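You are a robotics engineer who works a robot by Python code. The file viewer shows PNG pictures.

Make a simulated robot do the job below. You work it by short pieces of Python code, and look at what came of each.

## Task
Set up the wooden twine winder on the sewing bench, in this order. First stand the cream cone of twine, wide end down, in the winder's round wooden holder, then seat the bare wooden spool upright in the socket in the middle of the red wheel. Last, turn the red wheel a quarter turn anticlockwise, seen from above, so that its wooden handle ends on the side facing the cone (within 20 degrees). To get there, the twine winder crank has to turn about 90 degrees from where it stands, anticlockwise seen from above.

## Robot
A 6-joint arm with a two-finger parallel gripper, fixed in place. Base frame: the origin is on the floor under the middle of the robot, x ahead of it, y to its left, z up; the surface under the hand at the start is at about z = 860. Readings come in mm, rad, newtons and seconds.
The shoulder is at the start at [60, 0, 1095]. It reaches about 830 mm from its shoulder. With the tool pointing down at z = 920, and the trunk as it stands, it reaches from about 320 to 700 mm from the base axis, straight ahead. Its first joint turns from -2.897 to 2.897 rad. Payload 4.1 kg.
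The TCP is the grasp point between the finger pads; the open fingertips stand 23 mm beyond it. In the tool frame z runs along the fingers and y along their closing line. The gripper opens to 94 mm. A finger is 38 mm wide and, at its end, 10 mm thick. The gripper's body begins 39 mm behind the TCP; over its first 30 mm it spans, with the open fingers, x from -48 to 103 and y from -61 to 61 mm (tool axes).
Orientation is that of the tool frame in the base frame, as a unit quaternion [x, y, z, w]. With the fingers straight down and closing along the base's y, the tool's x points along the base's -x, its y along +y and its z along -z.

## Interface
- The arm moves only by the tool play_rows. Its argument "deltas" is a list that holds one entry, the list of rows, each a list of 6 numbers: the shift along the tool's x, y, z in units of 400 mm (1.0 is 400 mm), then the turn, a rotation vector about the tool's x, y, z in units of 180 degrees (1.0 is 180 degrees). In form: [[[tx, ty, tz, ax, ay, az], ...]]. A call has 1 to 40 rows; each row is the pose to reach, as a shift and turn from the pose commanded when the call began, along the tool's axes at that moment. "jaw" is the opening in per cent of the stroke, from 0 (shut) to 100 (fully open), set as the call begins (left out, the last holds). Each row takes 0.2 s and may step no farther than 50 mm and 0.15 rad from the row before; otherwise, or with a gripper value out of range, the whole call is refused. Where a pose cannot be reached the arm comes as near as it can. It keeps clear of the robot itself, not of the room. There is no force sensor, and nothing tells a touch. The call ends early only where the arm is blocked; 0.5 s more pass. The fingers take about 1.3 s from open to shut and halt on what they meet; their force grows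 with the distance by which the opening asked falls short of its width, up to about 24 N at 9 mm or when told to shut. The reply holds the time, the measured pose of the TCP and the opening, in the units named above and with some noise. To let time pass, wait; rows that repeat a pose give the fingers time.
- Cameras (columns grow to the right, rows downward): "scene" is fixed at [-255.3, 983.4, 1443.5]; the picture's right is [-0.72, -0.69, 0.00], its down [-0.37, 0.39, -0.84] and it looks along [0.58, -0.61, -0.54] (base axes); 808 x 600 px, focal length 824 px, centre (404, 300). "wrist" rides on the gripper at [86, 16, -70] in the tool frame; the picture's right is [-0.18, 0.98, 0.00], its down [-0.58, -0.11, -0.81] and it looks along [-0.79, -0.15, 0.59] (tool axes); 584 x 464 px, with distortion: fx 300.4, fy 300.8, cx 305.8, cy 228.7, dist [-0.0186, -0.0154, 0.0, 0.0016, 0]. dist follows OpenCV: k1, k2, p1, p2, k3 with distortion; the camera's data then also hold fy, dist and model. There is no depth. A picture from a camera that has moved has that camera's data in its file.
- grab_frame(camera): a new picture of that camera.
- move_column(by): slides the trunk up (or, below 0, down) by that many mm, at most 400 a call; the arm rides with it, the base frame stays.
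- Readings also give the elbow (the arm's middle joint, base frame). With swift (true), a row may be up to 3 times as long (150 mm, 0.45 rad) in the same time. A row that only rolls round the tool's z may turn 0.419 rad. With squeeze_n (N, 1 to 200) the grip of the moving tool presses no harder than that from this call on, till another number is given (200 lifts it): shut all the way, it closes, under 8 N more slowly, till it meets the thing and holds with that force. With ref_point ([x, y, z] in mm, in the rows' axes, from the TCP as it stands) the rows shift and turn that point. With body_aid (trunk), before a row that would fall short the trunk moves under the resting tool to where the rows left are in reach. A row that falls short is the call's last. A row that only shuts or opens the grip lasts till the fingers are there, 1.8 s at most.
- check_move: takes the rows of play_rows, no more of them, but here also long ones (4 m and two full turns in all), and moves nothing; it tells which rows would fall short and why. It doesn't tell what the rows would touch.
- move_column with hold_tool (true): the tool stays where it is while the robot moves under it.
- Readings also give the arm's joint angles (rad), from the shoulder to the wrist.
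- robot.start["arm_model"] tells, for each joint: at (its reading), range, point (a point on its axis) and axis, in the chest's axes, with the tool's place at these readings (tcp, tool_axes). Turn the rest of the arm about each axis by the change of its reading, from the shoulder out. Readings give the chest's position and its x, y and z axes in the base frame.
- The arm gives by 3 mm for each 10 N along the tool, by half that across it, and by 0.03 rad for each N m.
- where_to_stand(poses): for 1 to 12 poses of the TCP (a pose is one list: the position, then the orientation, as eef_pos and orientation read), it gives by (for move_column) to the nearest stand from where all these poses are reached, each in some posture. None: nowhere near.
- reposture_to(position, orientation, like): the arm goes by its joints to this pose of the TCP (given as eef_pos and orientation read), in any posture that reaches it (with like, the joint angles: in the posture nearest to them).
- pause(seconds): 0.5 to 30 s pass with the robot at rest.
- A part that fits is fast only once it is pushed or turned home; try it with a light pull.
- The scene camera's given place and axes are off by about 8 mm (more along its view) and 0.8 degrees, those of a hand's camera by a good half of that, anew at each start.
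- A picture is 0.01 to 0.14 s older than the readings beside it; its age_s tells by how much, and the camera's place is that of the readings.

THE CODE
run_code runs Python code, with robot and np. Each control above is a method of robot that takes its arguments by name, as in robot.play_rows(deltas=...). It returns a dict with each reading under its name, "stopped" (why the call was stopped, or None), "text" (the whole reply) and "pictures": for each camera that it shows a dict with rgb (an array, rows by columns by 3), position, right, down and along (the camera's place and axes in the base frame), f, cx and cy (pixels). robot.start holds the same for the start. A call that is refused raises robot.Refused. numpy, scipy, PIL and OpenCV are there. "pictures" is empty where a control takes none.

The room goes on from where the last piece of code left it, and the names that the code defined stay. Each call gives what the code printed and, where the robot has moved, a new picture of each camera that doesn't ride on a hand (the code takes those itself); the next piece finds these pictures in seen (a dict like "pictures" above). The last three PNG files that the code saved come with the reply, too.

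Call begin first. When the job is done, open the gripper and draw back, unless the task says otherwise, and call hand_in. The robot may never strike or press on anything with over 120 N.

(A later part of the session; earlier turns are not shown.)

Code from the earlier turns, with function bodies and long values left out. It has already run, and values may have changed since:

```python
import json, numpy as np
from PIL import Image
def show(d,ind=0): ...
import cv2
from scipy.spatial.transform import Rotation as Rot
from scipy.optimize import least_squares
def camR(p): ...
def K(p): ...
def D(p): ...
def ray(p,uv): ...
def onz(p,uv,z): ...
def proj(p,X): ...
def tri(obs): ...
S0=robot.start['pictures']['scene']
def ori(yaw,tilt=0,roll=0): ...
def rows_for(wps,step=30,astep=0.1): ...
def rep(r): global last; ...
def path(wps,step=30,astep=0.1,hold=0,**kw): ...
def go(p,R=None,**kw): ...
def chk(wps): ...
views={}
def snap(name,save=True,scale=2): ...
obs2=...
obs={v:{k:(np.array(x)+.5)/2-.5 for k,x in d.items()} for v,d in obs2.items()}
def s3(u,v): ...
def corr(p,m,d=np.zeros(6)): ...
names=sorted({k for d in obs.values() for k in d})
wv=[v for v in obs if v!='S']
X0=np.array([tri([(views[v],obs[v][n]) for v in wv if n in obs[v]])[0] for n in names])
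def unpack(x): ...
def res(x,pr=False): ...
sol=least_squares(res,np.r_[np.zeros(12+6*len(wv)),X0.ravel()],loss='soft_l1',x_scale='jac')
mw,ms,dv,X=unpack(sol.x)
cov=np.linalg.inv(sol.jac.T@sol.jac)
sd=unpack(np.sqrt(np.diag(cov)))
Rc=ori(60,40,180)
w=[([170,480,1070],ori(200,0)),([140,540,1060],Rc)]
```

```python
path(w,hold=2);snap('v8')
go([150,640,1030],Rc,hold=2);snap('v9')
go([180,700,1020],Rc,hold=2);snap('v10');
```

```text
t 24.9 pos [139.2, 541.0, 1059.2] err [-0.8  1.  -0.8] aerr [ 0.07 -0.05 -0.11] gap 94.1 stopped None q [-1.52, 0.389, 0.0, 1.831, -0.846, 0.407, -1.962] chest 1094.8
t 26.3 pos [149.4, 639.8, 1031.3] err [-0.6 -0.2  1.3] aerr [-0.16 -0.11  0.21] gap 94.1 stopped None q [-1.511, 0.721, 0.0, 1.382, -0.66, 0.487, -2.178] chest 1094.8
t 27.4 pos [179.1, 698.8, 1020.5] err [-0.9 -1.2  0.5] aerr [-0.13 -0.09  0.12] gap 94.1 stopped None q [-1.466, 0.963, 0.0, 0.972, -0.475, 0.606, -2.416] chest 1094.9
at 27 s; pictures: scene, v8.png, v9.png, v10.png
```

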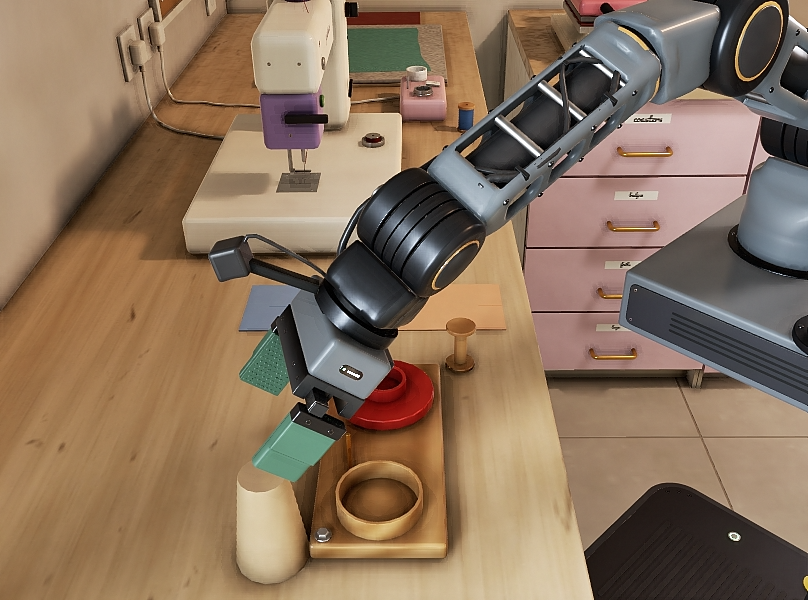

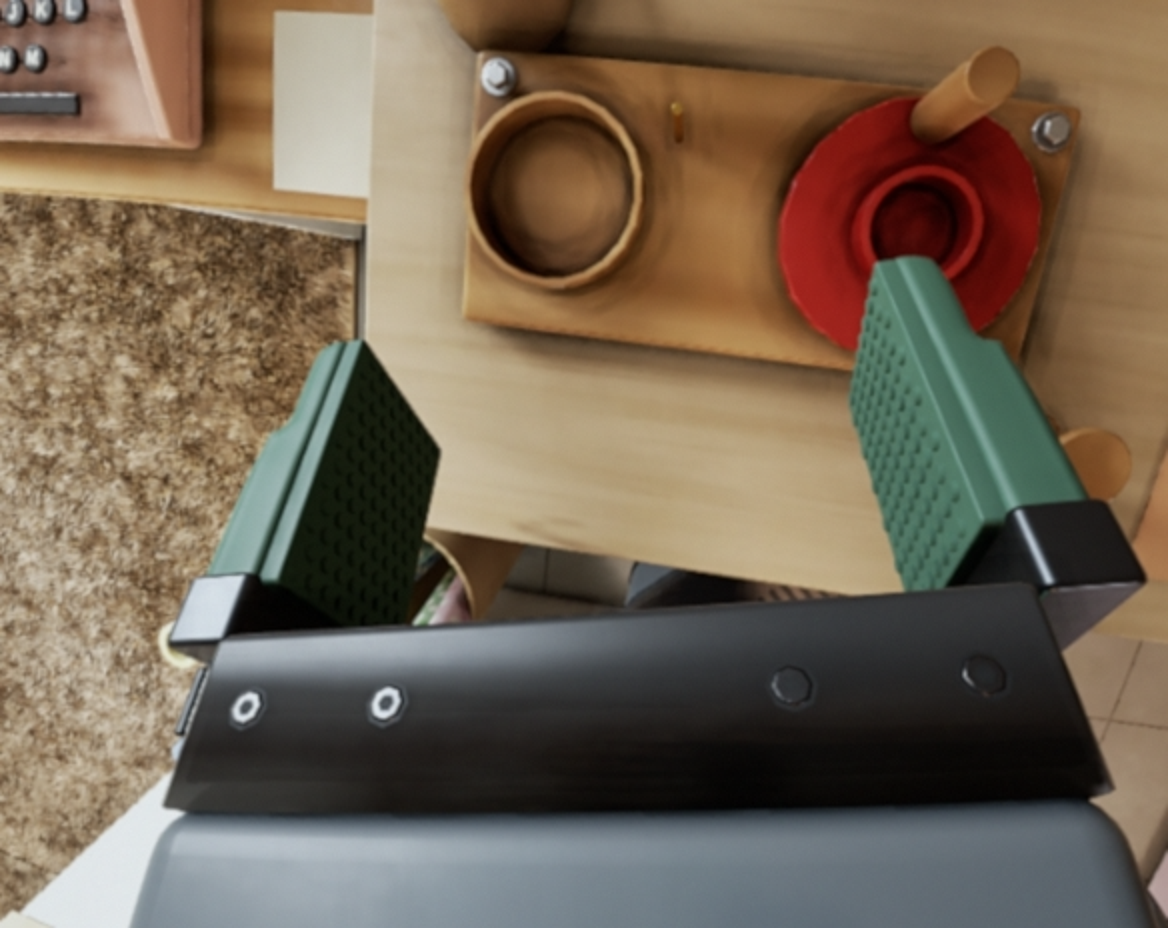

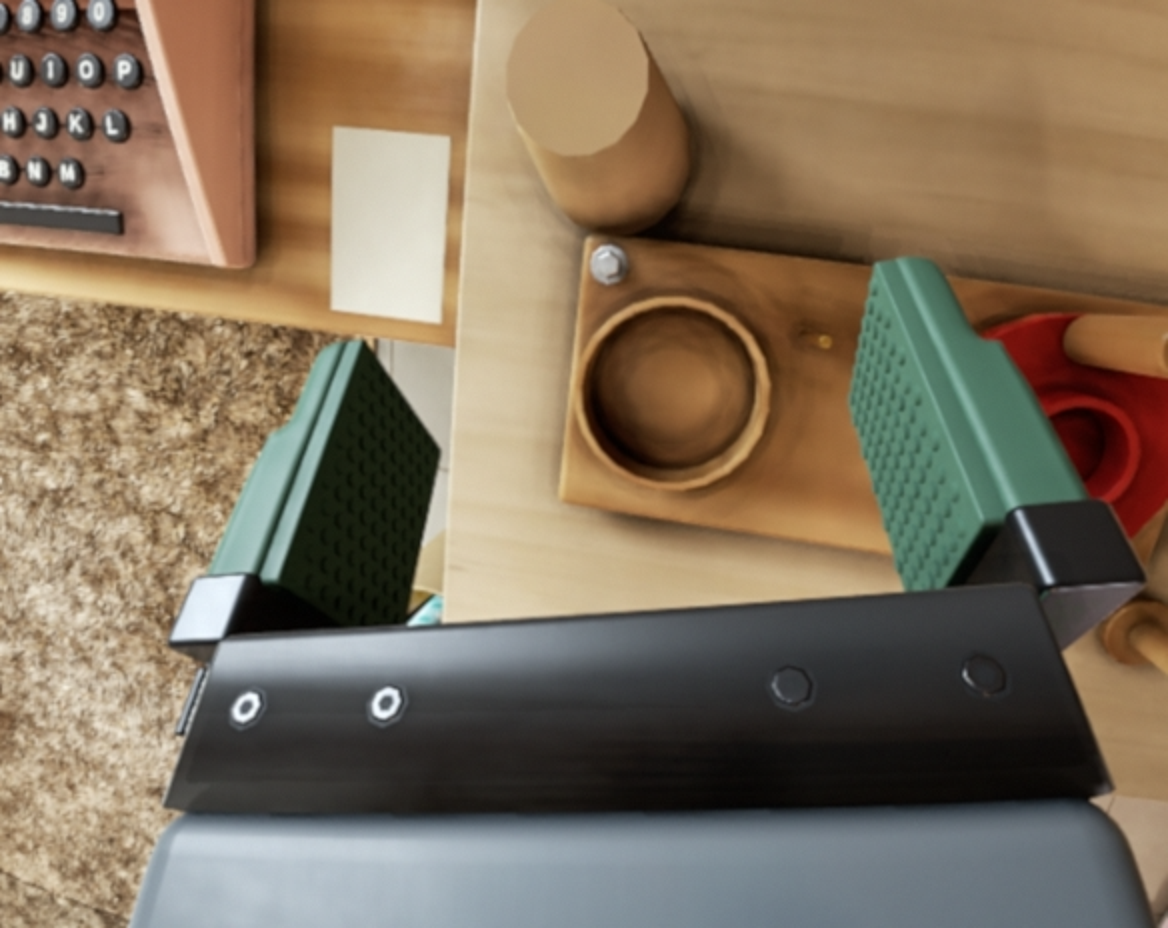

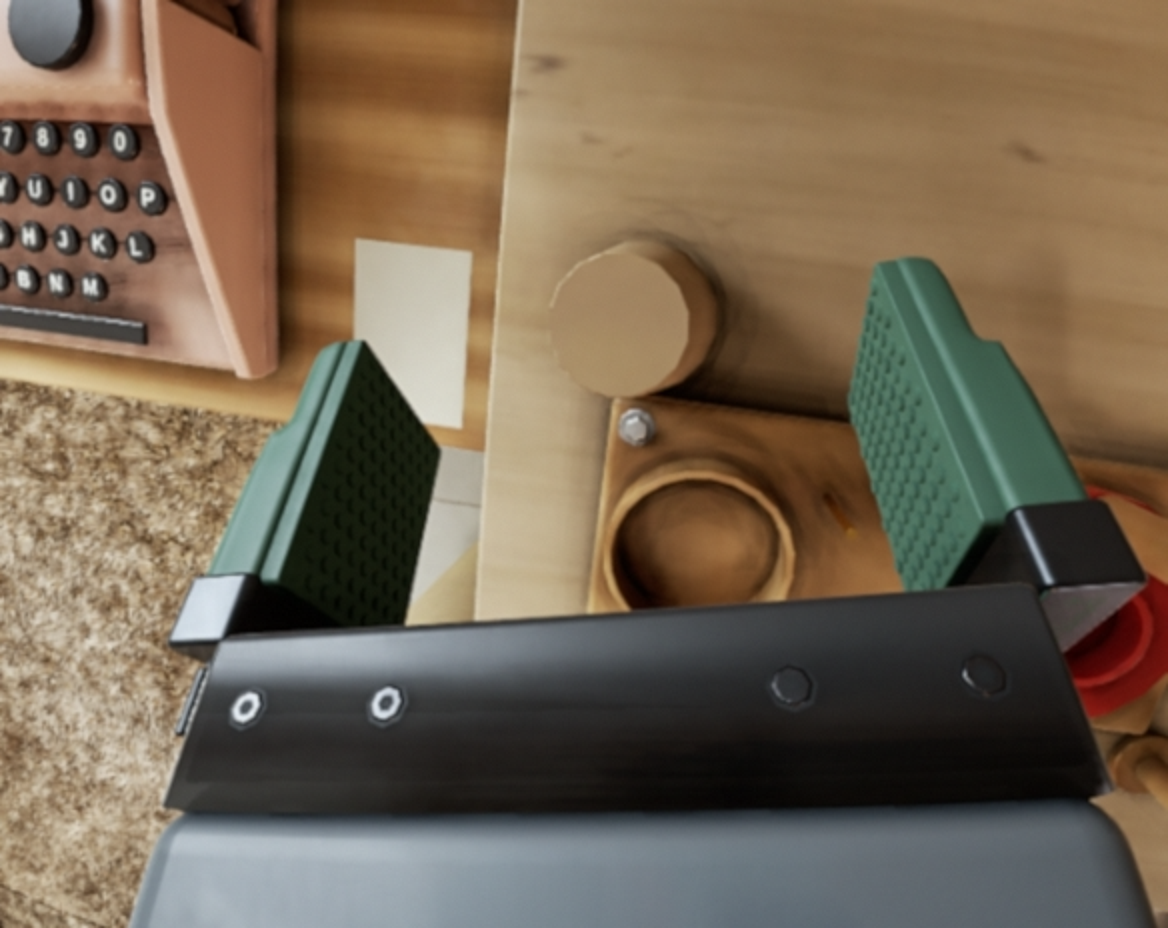

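```python
for v,d in {'v8':dict(holder=(554,190),socket=(923,225),handle=(993,75),pin=(677,107)),'v9':dict(holder=(673,393),cone=(577,77),pin=(825,342)),'v10':dict(cone=(620,324),pin=(851,532))}.items():
    obs[v]={k:(np.array(x)+.5)/2-.5 for k,x in d.items()}
wv=[v for v in obs if v!='S']
sol=least_squares(res,np.r_[mw,ms,np.zeros(6*len(wv)),X.ravel()],loss='soft_l1',x_scale='jac')
mw,ms,dv,X=unpack(sol.x);res(sol.x,True)
print('mw',mw[:3],np.degrees(mw[3:]),'ms',ms[:3],np.degrees(ms[3:]))
cov=np.linalg.inv(sol.jac.T@sol.jac);sd=unpack(np.sqrt(np.diag(cov)))
for n,x,s in zip(names,X,sd[3]): print(n,x,s)
P=dict(zip(names,X))
def cam(v):
    if v[0]=='S': return corr(views[v],ms)
    return corr(views[v],mw,dv[wv.index(v)] if v in wv else np.zeros(6))
def circ(c,r,n=90):
    a=np.linspace(0,2*np.pi,n,endpoint=False);return np.array(c)+np.c_[r*np.cos(a),r*np.sin(a),0*a]
def overlay(v,circles,centre,half=60,size=480,pts=[]):
    q=cam(v);c=proj(q,centre)[0];s=size/(2*half)
    M=np.array([[s,0,size/2-s*c[0]],[0,s,size/2-s*c[1]]])
    im=cv2.warpAffine(np.ascontiguousarray(q['rgb']),M,(size,size),flags=cv2.INTER_CUBIC)
    for cc,r in circles:
        for u in proj(q,circ(cc,r,48)):
            x=M@np.r_[u,1];cv2.circle(im,(int(round(x[0])),int(round(x[1]))),1,(0,255,255),-1)
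    for pp in pts:
        x=M@np.r_[proj(q,pp)[0],1];cv2.circle(im,(int(round(x[0])),int(round(x[1]))),2,(0,0,255),-1)
    cv2.putText(im,v,(5,20),0,0.6,(255,255,255),2)
    return im
def sheet(ims,name,cols=3):
    while len(ims)%cols: ims.append(np.zeros_like(ims[0]))
    Image.fromarray(np.vstack([np.hstack(ims[i:i+cols]) for i in range(0,len(ims),cols)])).save(name)
def rad(v,uv2,n,z=None,sc=2):
    uv=(np.array(uv2)+.5)/sc-.5;x=onz(cam(v),uv,P[n][2] if z is None else z);return round(float(np.linalg.norm(x[:2]-P[n][:2])),1)
zb=P['oB'][2]-1
print('holder out',[rad('v9',u,'holder') for u in [(576,393),(770,393),(673,296),(673,490)]],'in',[rad('v9',u,'holder') for u in [(583,393),(757,393),(673,305),(673,481)]])
print('cone top',[rad('v10',u,'cone') for u in [(551,324),(689,324),(620,251),(620,397)]],'base',[rad('v9',u,'cone',zb) for u in [(692,160),(620,235),(670,208)]],rad('v10',(719,310),'cone',zb))
print('socket in',[rad('v6',u,'socket') for u in [(469,135),(580,135),(524,82),(524,194)]])
print('spool',[rad('v7',u,'spool') for u in [(502,245),(589,245),(545,205),(545,285)]],[rad('v7',u,'spool',zb+4) for u in [(516,178),(591,178),(553,141)]])
print('handle',[rad('v6',u,'handle') for u in [(371,240),(423,240)]])
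```

```text
v1 {'oC': (0.8, -0.4), 'bB': (-0.2, 0.3), 'bC': (0.4, 0.4), 'bD': (-0.4, -0.4), 'handle': (-1.0, 0.4), 'socket': (-0.4, 0.1), 'holder': (-0.1, -0.2), 'cone': (0.5, 0.1), 'pin': (0.2, -0.6)}
v2 {'oA': (0.1, 0.4), 'oB': (-0.1, 0.2), 'oD': (-0.2, -0.4), 'bA': (0.4, 0.3), 'spool': (-0.0, -0.9), 'socket': (-0.9, -0.7)}
v3 {'bC': (-0.1, 0.0), 'handle': (-0.1, -0.6), 'socket': (0.8, 0.7), 'holder': (-0.1, 0.9), 'cone': (-0.2, -0.6), 'pin': (-0.4, -0.7)}
v4 {'bB': (-0.5, 0.1), 'bA': (-1.2, -0.3), 'bD': (0.9, 0.8), 'bC': (-0.5, -0.1), 'oB': (0.1, -0.1), 'oA': (-0.5, 1.3), 'oC': (0.4, 0.2), 'handle': (0.2, -0.3), 'socket': (0.3, -0.6), 'pin': (0.4, -0.2)}
v5 {'oB': (-0.3, -0.3), 'oC': (-0.2, -0.1), 'oD': (0.1, -0.4), 'oA': (-0.5, -0.2), 'bB': (0.6, -0.3), 'bA': (0.3, 0.1), 'bC': (-0.1, 0.1), 'spool': (0.1, 0.1), 'socket': (-0.3, 1.7), 'handle': (0.3, -0.0)}
v6 {'handle': (0.8, -0.3), 'socket': (-0.6, 0.6), 'holder': (-0.8, 0.2), 'cone': (0.4, -0.1), 'pin': (0.1, 0.0)}
v7 {'oC': (-0.5, -0.2), 'bB': (0.2, -0.1), 'bC': (0.0, -0.2), 'spool': (-0.0, 1.7), 'socket': (0.5, 0.2), 'holder': (0.0, -0.0), 'pin': (0.2, 0.3)}
w0 {'oB': (-0.1, 0.1), 'oA': (-0.6, -0.5), 'oD': (0.2, -0.2), 'oC': (0.3, -0.3), 'bB': (0.2, -0.2), 'bA': (-1.4, 0.1), 'bD': (1.4, -0.0), 'spool': (-0.3, 0.7), 'handle': (0.4, -0.1), 'socket': (-0.3, 1.4)}
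S {'oA': (-0.6, -0.2), 'oB': (0.0, -0.1), 'oC': (0.2, -0.2), 'oD': (-0.3, -0.1), 'bA': (-0.1, -0.1), 'bB': (0.2, -0.3), 'bC': (-0.1, 0.3), 'bD': (0.2, 0.2), 'spool': (0.0, 1.0), 'handle': (0.2, -0.2), 'socket': (0.2, 0.4), 'holder': (-0.0, 0.4), 'cone': (-0.1, -0.5), 'pin': (-0.1, -0.0)}
v8 {'holder': (0.6, 0.2), 'socket': (-0.2, 0.6), 'handle': (0.1, -0.3), 'pin': (-0.3, -0.2)}
v9 {'holder': (-0.4, 0.8), 'cone': (0.4, -0.1), 'pin': (0.2, -0.4)}
v10 {'cone': (-0.5, -0.2), 'pin': (0.3, 0.3)}
mw [-0.77 -5.27  1.05] [-0.14 -0.36 -0.07] ms [-1.42  0.04 15.05] [-0.16 -1.78 -0.2 ]
bA [461.32 367.38 860.96] [1.27 1.09 1.66]
bB [387.62 440.68 860.92] [0.81 0.74 1.63]
bC [491.49 545.09 861.04] [1.17 1.   1.65]
bD [566.49 470.78 860.97] [1.63 1.3  1.66]
cone [187.13 720.92 955.38] [0.61 0.85 1.52]
handle [284.35 553.07 942.38] [0.65 0.45 1.5 ]
holder [149.09 629.18 894.54] [0.45 0.67 1.66]
oA [334.83 240.64 860.87] [1.11 1.04 1.67]
oB [260.52 314.26 860.97] [0.75 0.73 1.65]
oC [364.81 417.99 861.07] [0.79 0.7  1.63]
oD [439.25 344.14 861.09] [1.22 1.03 1.66]
pin [204.39 615.31 920.58] [0.46 0.52 1.53]
socket [254.83 522.98 905.14] [0.52 0.42 1.55]
spool [254.25 405.06 912.56] [0.59 0.6  1.65]
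holder out [39.2, 38.4, 38.3, 40.0] in [36.3, 33.3, 34.9, 36.1]
cone top [19.5, 19.6, 19.4, 20.8] base [31.8, 31.2, 30.8] 32.2
socket in [18.5, 19.7, 17.5, 21.4]
spool [16.5, 17.2, 18.3, 17.4] [15.9, 16.9, 17.8]
handle [9.2, 8.0]
at 27 s; pictures: none, as the robot has not moved
```

```python
cb=np.r_[P['cone'][:2],860]
sheet([overlay(v,[(P['holder'],35),(P['holder'],39)],P['holder'],h) for v,h in [('v3',60),('v4',70),('v6',50),('v8',60),('v9',60),('S',55)]],'a.png')
sheet([overlay(v,[(P['cone'],20),(cb,32)],(P['cone']+cb)/2,h) for v,h in [('v3',60),('v4',80),('v6',60),('v9',70),('v10',60),('S',75)]],'b.png')
sheet([overlay(v,[(P['socket'],19.3),(P['socket'],23),(P['handle'],8.5)],P['socket'],h) for v,h in [('v3',90),('v4',60),('v5',100),('v6',80),('v8',90),('S',55)]],'c.png')
```

```text
at 27 s; pictures: a.png, b.png, c.png
```

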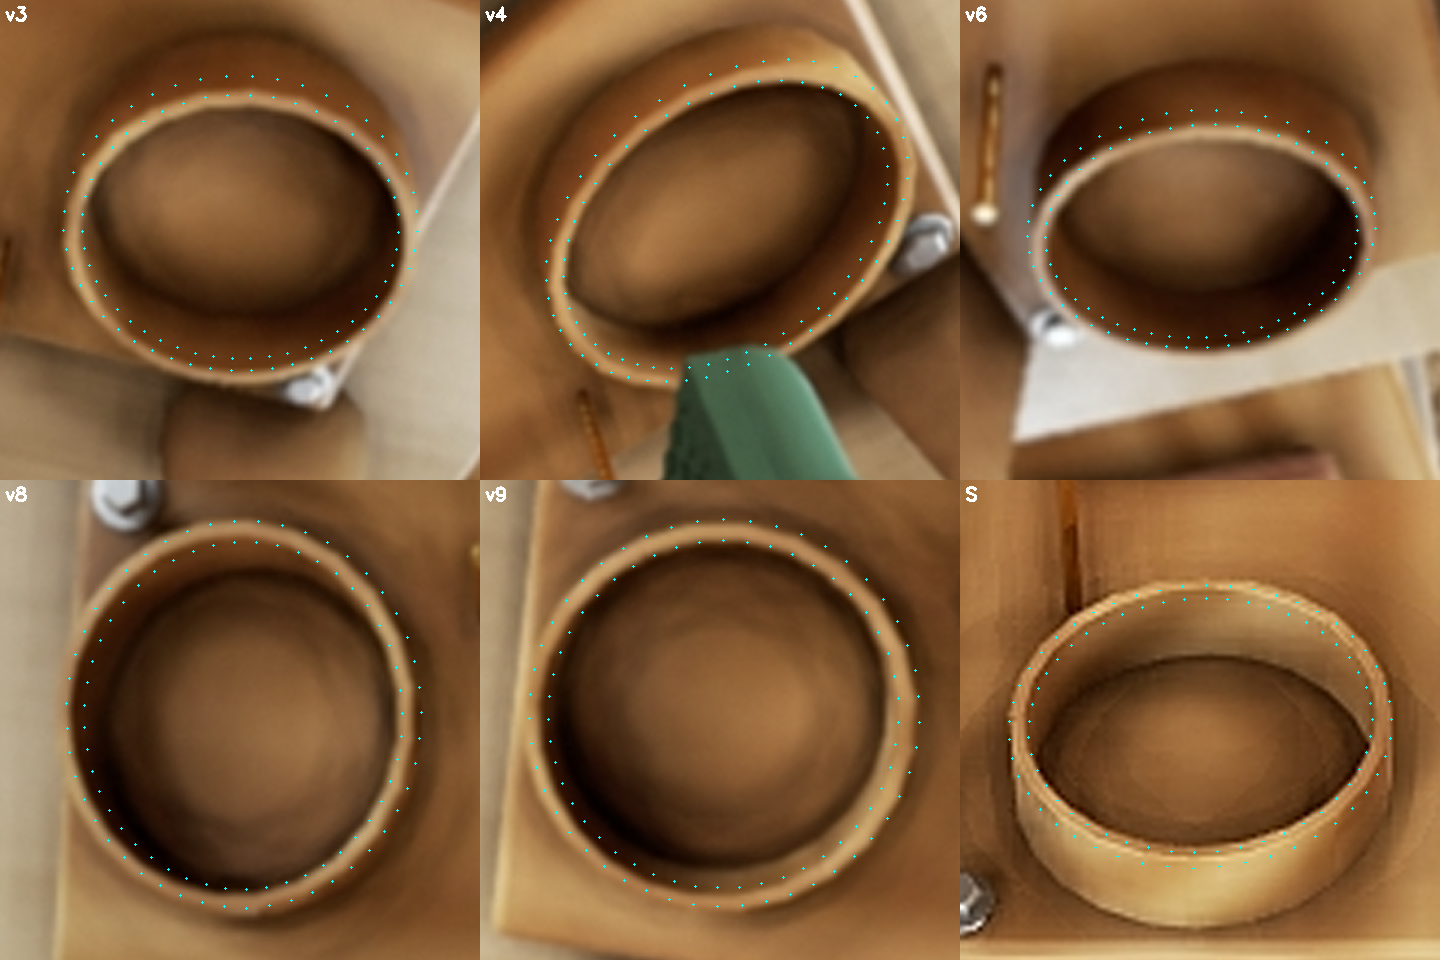

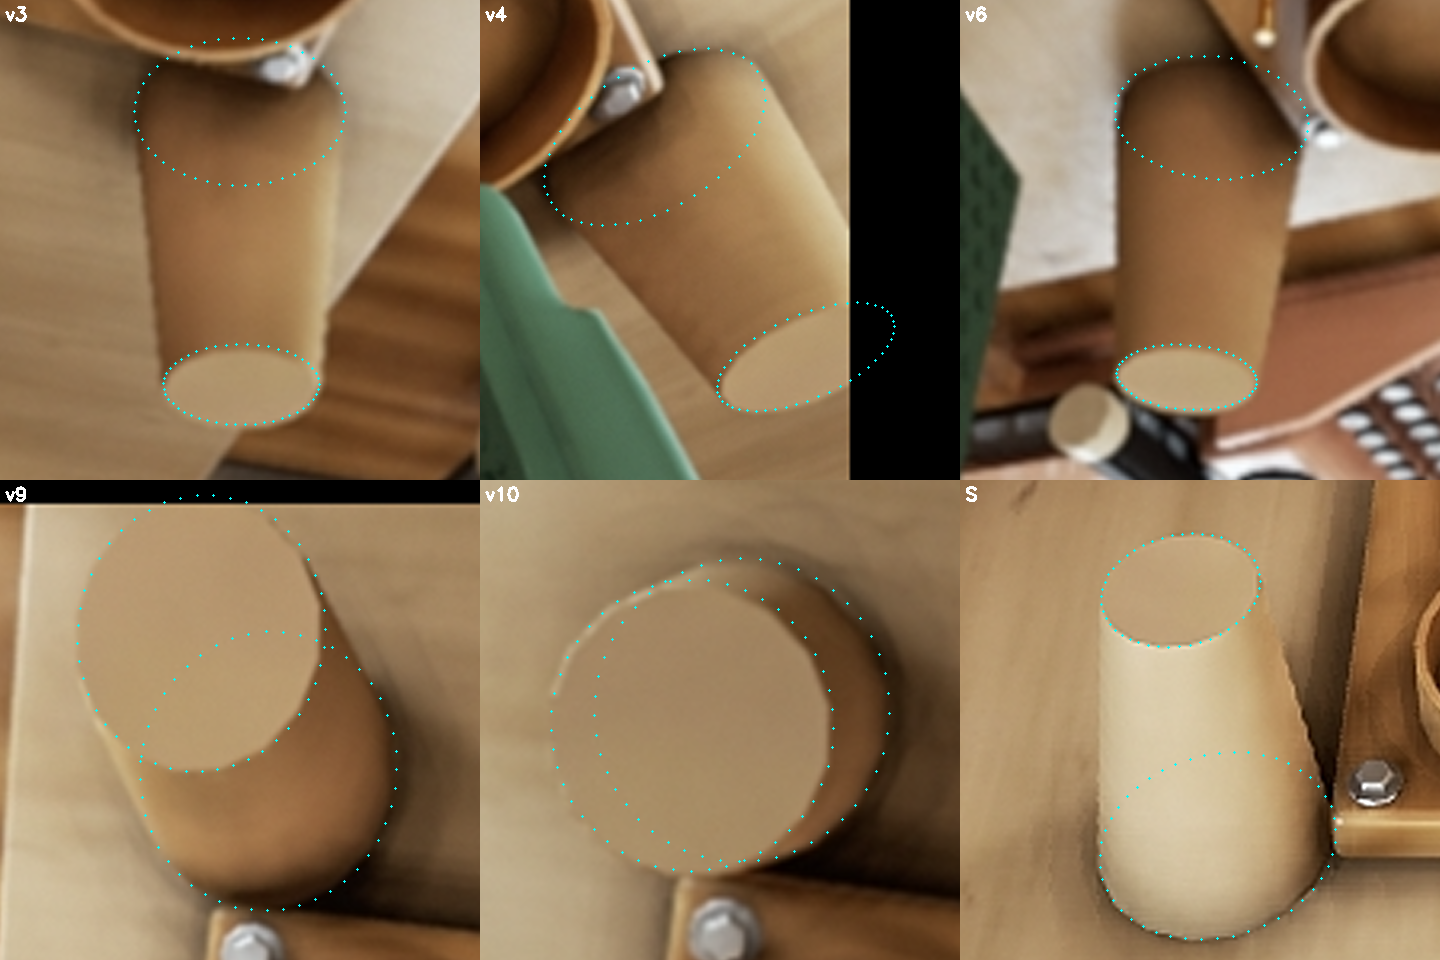

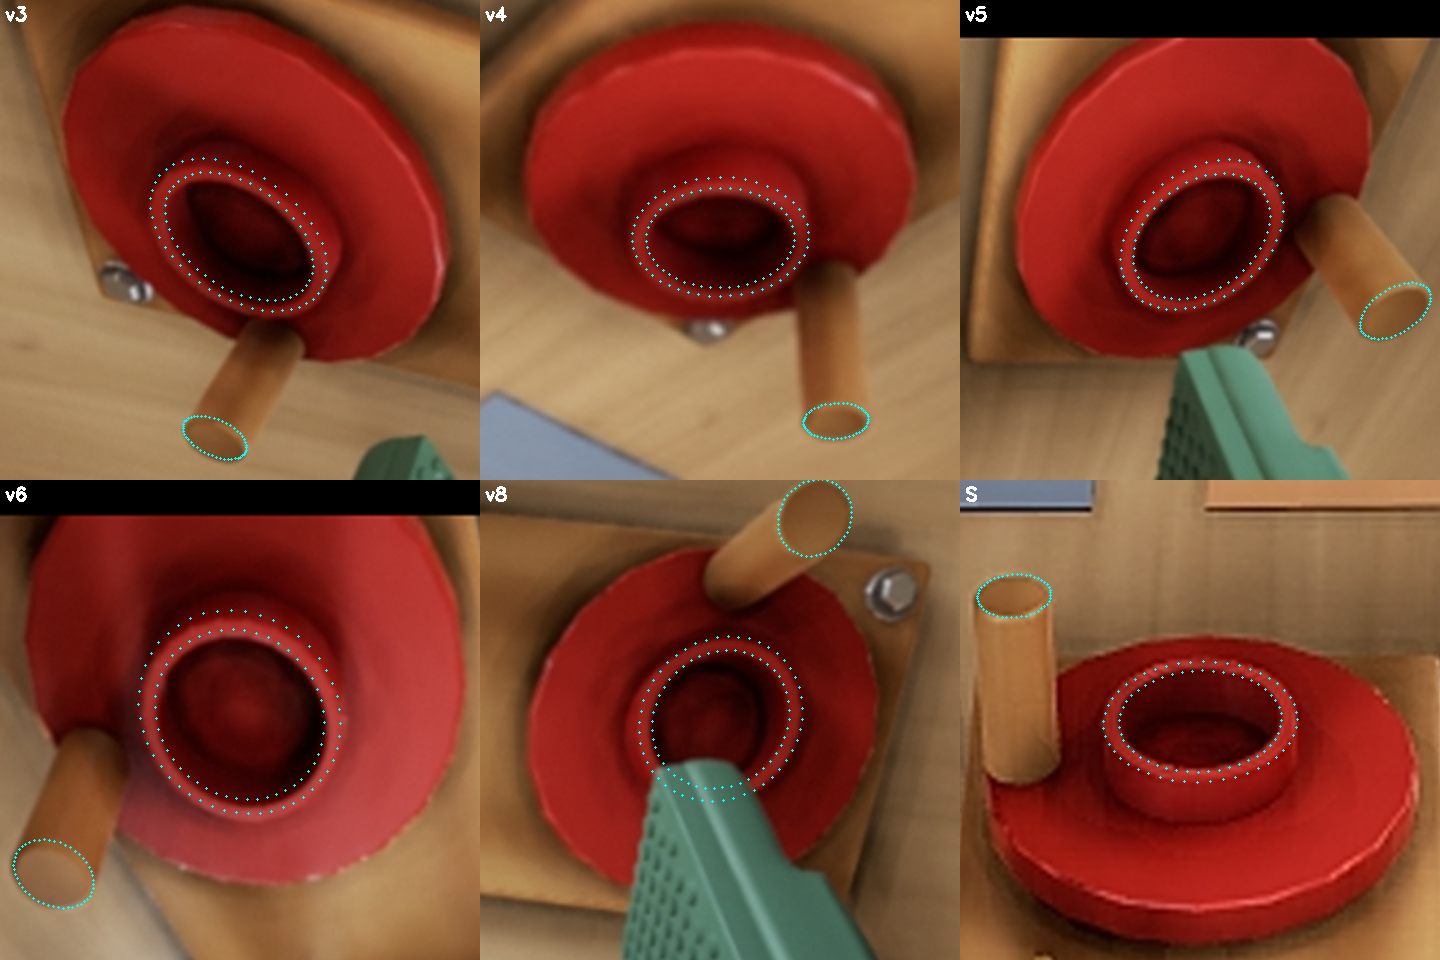

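```python
from scipy.ndimage import map_coordinates,gaussian_filter,gaussian_filter1d
def edges(v,c,r,mode,w=3,n=48,thr=3):
    q=cam(v);im=q['rgb'].astype(float);C=circ(c,r,n);U=proj(q,C);T=np.roll(U,-1,0)-np.roll(U,1,0)
    N=np.c_[T[:,1],-T[:,0]];N/=np.linalg.norm(N,axis=1)[:,None];N*=np.sign(((U-U.mean(0))*N).sum(1))[:,None]
    s=np.arange(-w-2,w+2.01,0.2);out=[]
    for i,(u,nn) in enumerate(zip(U,N)):
        if not(6<u[0]<im.shape[1]-6 and 6<u[1]<im.shape[0]-6):continue
        tt=np.array([-nn[1],nn[0]])
        pr=np.mean([[map_coordinates(im[...,k],[(u[1]+s*nn[1]+o*tt[1]),(u[0]+s*nn[0]+o*tt[0])],order=1) for k in range(3)] for o in(-.7,0,.7)],0)
        if v[0]!='S' and (pr[1]>pr[0]+3).any():continue
        if mode=='ridge': f=-gaussian_filter1d(pr.mean(0),6,order=2,mode='nearest')*25*3
        elif mode=='up': f=gaussian_filter1d(pr[0],3,order=1,mode='nearest')*5
        else: f=np.linalg.norm(gaussian_filter1d(pr,3,order=1,axis=1,mode='nearest'),axis=0)*5
        m=np.abs(s)<=w;j=np.argmax(np.where(m,f,-1e9))
        if f[j]<thr or abs(s[j])>w-0.15:continue
        out.append((2*np.pi*i/n,*(u+s[j]*nn),*nn))
    return np.array(out).reshape(-1,5)
CI={'holder':[np.r_[P['holder'],37],'ridge',['v1','v3','v4','v6','v7','v8','v9','v10','S']],
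    'cone':[np.r_[P['cone'],20],'edge',['v1','v3','v6','v9','v10','S']],
    'socket':[np.r_[P['socket'],19],'up',['v1','v2','v3','v4','v5','v6','v7','v8','S']],
    'spool':[np.r_[P['spool'],17],'edge',['w0','v1','v2','v5','v7','S']],
    'handle':[np.r_[P['handle'],8.5],'edge',['v3','v5','v6','v8','S']]}
pn=[n for n in names if n not in CI];cn=list(CI)
def unpack2(x):
    k=12+6*len(wv);return x[:6],x[6:12],x[12:k].reshape(-1,6),x[k:k+3*len(pn)].reshape(-1,3),x[k+3*len(pn):].reshape(-1,4)
def res2(x,pr=False):
    mw,ms,dv,X,C=unpack2(x);out=[]
    qs={v:(corr(views[v],ms) if v=='S' else corr(views[v],mw,dv[wv.index(v)])) for v in obs}
    for v in obs:
        ks=[k for k in obs[v] if k in pn]
        if ks: out+=list((proj(qs[v],X[[pn.index(k) for k in ks]])-np.array([obs[v][k] for k in ks])).ravel()/0.5)
    for (n,v),e in E.items():
        if len(e)==0: continue
        c=C[cn.index(n)];U=proj(qs[v],c[:3]+np.c_[c[3]*np.cos(e[:,0]),c[3]*np.sin(e[:,0]),0*e[:,0]])
        d=((U-e[:,1:3])*e[:,3:5]).sum(1);out+=list(d/0.7)
        if pr: print(n,v,len(e),round(float(np.median(np.abs(d))),2),end='; ')
    out+=list(mw[:3]/4)+list(mw[3:]/0.008)+list(ms[:3]/8)+list(ms[3:]/0.014)+list((dv[:,:3]/0.4).ravel())+list((dv[:,3:]/0.002).ravel())
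    zc=np.array([X[i,2] for i,n in enumerate(pn) if len(n)==2]);out+=list((zc-zc.mean())/0.3)
    return np.array(out)
x=np.r_[mw,ms,dv.ravel(),np.array([P[n] for n in pn]).ravel(),np.array([CI[n][0] for n in cn]).ravel()]
for w_ in (3,2):
    C=unpack2(x)[4]
    E={(n,v):edges(v,C[i,:3],C[i,3],CI[n][1],w_) for i,n in enumerate(cn) for v in CI[n][2]}
    sol=least_squares(res2,x,loss='soft_l1',x_scale='jac',max_nfev=15);x=sol.x
    mw,ms,dv,X2,C=unpack2(x)
res2(x,True);print()
print('mw',mw[:3],np.degrees(mw[3:]),'ms',ms[:3],np.degrees(ms[3:]))
for n,c in zip(cn,C): print(n,c);P[n]=c[:3].copy()
for n,c in zip(pn,X2): P[n]=c.copy()
print(P['oB'],P['pin'])
RAD=dict(zip(cn,C[:,3]))
sb=np.r_[P['spool'][:2],P['oB'][2]-1+4]
sheet([overlay(v,[(P['spool'],RAD['spool']),(sb,RAD['spool'])],(P['spool']+sb)/2,h) for v,h in [('w0',40),('v1',40),('v2',45),('v5',45),('v7',50),('S',35)]],'a.png')
sheet([overlay(v,[(P['socket'],RAD['socket']),(P['socket']-[0,0,14],RAD['socket'])],P['socket'],h) for v,h in [('v3',50),('v4',40),('v5',50),('v6',50),('v8',50),('S',30)]],'b.png')
sheet([overlay(v,[(P['holder'],RAD['holder']),(P['holder']-[0,0,22],35)],P['holder'],h) for v,h in [('v3',60),('v4',70),('v6',50),('v8',60),('v9',60),('S',55)]],'c.png')
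```

```text
holder v1 48 0.18; holder v3 48 0.17; holder v4 43 0.23; holder v6 48 0.32; holder v7 46 0.12; holder v8 48 0.13; holder v9 48 0.24; holder v10 33 0.16; holder S 48 0.25; cone v1 48 0.15; cone v3 48 0.16; cone v6 46 0.14; cone v9 38 0.22; cone v10 44 0.33; cone S 47 0.18; socket v1 48 0.07; socket v2 48 0.26; socket v3 48 0.08; socket v4 48 0.23; socket v5 48 0.09; socket v6 48 0.27; socket v7 48 0.16; socket v8 38 0.13; socket S 48 0.13; spool w0 45 0.4; spool v1 27 0.64; spool v2 48 0.25; spool v5 44 0.43; spool v7 48 0.41; spool S 48 0.45; handle v3 48 0.34; handle v5 47 0.29; handle v6 38 0.46; handle v8 47 0.44; handle S 48 0.24; 
mw [ 0.   -6.25  0.4 ] [-0.23 -0.49 -0.02] ms [-3.44  0.34 14.03] [-0.12 -1.61 -0.16]
holder [148.63 629.5  897.49  37.18]
cone [187.44 721.36 955.48  19.77]
socket [254.4  522.85 906.59  19.09]
spool [253.53 404.43 914.67  16.5 ]
handle [285.26 552.53 942.12   8.32]
[260.19 313.34 861.01] [204.89 615.23 919.82]
at 27 s; pictures: a.png, b.png, c.png
```

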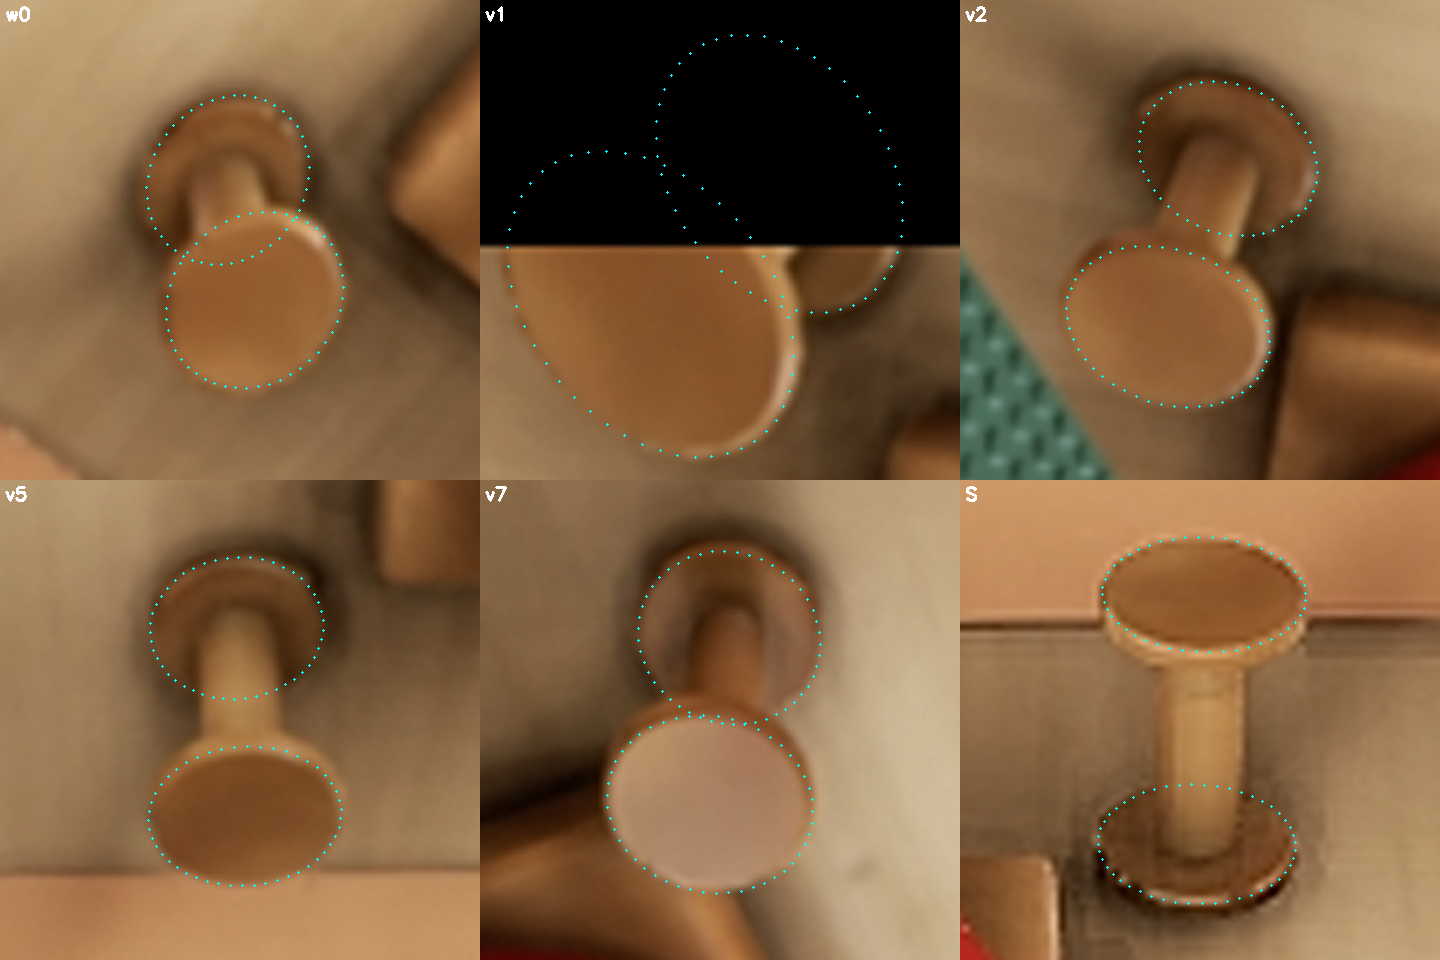

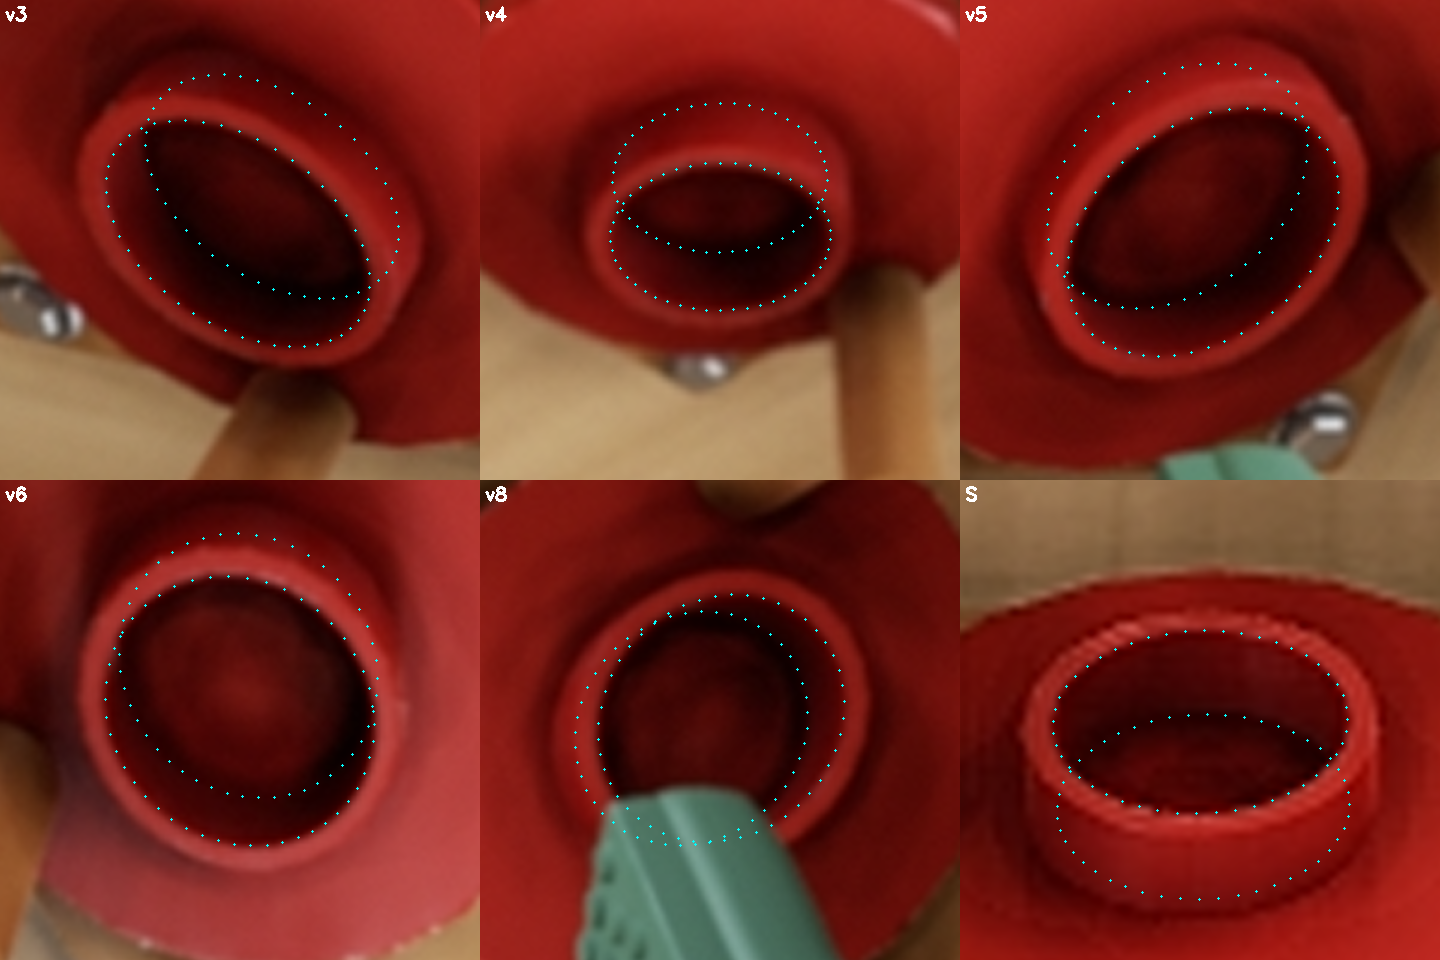

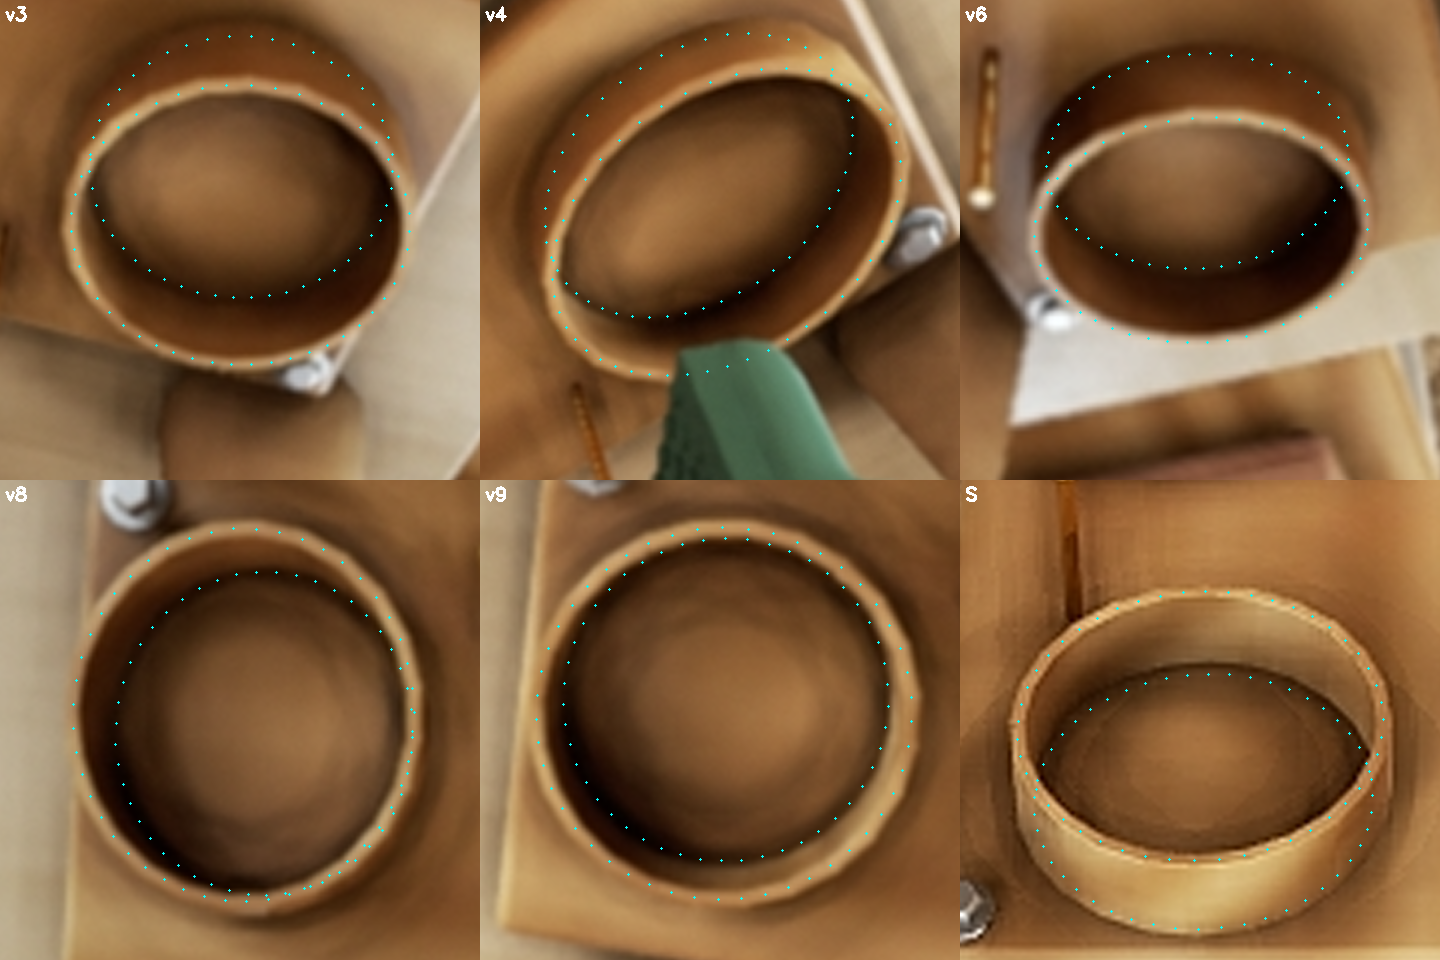

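```python
e=np.array([np.cos(np.radians(60)),np.sin(np.radians(60)),0])
G=np.r_[P['cone'][:2],941]-11*e
go(G+[0,0,55],Rc,step=20,hold=1)
go(G,Rc,step=10,hold=3);snap('g1')
def ssnap(n):
    views[n]=dict(robot.grab_frame(camera='scene')['pictures']['scene']);return views[n]
ssnap('S1')
cb=np.r_[P['cone'][:2],860]
sheet([overlay('g1',[(P['cone'],20),(cb,31.5)],P['cone'],170,700),overlay('S1',[(P['cone'],20),(cb,31.5)],P['cone'],120,700)],'a.png',2)
```

```text
t 28.2 pos [181.2, 710.8, 996.5] err [-0.74 -1.03  0.5 ] aerr [-0.13 -0.09  0.12] gap 94.1 stopped None q [-1.466, 1.047, 0.0, 0.89, -0.475, 0.604, -2.416] chest 1094.9
t 30.1 pos [182.3, 711.5, 940.3] err [ 0.36 -0.33 -0.7 ] aerr [-0.13 -0.09  0.12] gap 94.1 stopped None q [-1.464, 1.138, 0.0, 0.89, -0.545, 0.524, -2.334] chest 1094.8
at 30 s; pictures: scene, g1.png, a.png
```

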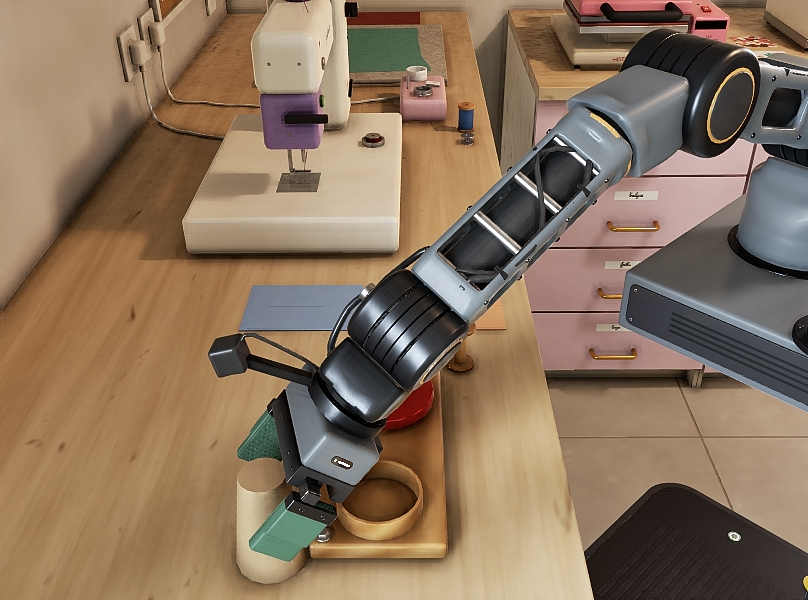

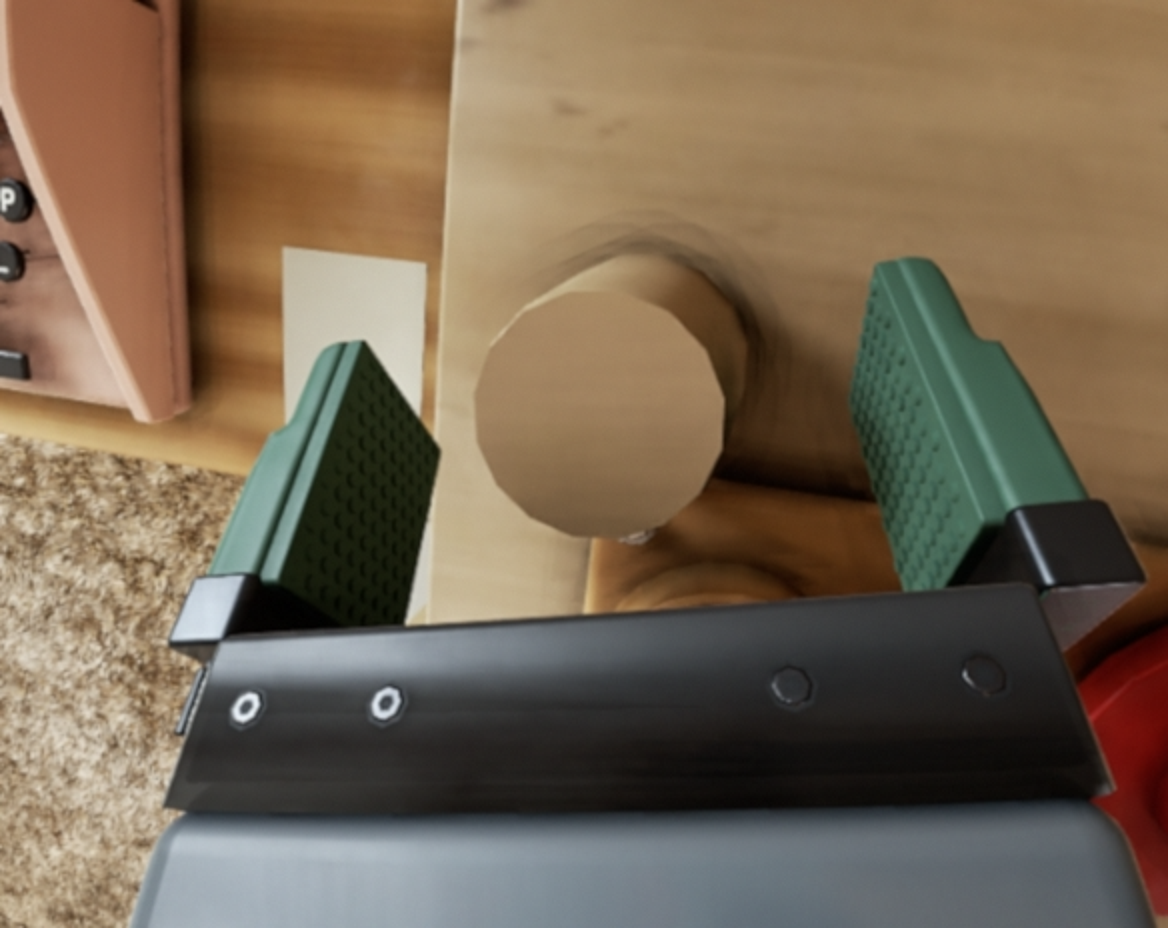

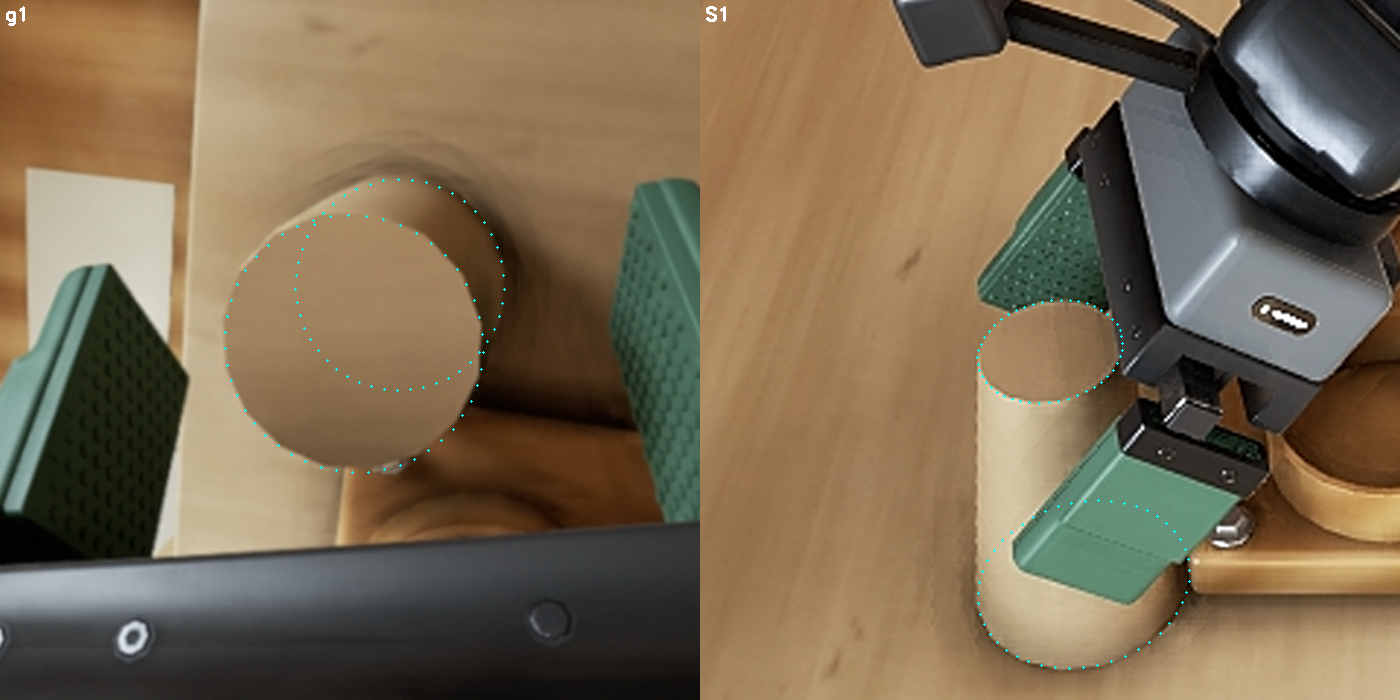

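```python
go(G,Rc,jaw=0,squeeze_n=20,hold=6);snap('g2',False)
go(G+[0,0,15],Rc,step=5,hold=2);snap('g3',False);ssnap('S2')
d=np.array([0,0,15.])
sheet([overlay('g2',[(P['cone'],20),(cb,31.5)],P['cone'],130,600),overlay('g3',[(P['cone']+d,20),(cb+d,31.5)],P['cone']+d,130,600),overlay('S2',[(P['cone']+d,20),(cb+d,31.5)],P['cone']-[0,0,30],100,600)],'a.png',3)
```

```text
t 33.3 pos [181.8, 711.7, 940.3] err [-0.14 -0.13 -0.7 ] aerr [-0.16 -0.11  0.21] gap 48.8 stopped None q [-1.466, 1.14, 0.0, 0.888, -0.545, 0.525, -2.334] chest 1094.8
t 34.4 pos [182.0, 712.2, 956.2] err [0.06 0.37 0.2 ] aerr [-0.16 -0.11  0.21] gap 48.8 stopped None q [-1.464, 1.114, 0.0, 0.89, -0.522, 0.546, -2.36] chest 1094.8
at 34 s; pictures: scene, a.png
```

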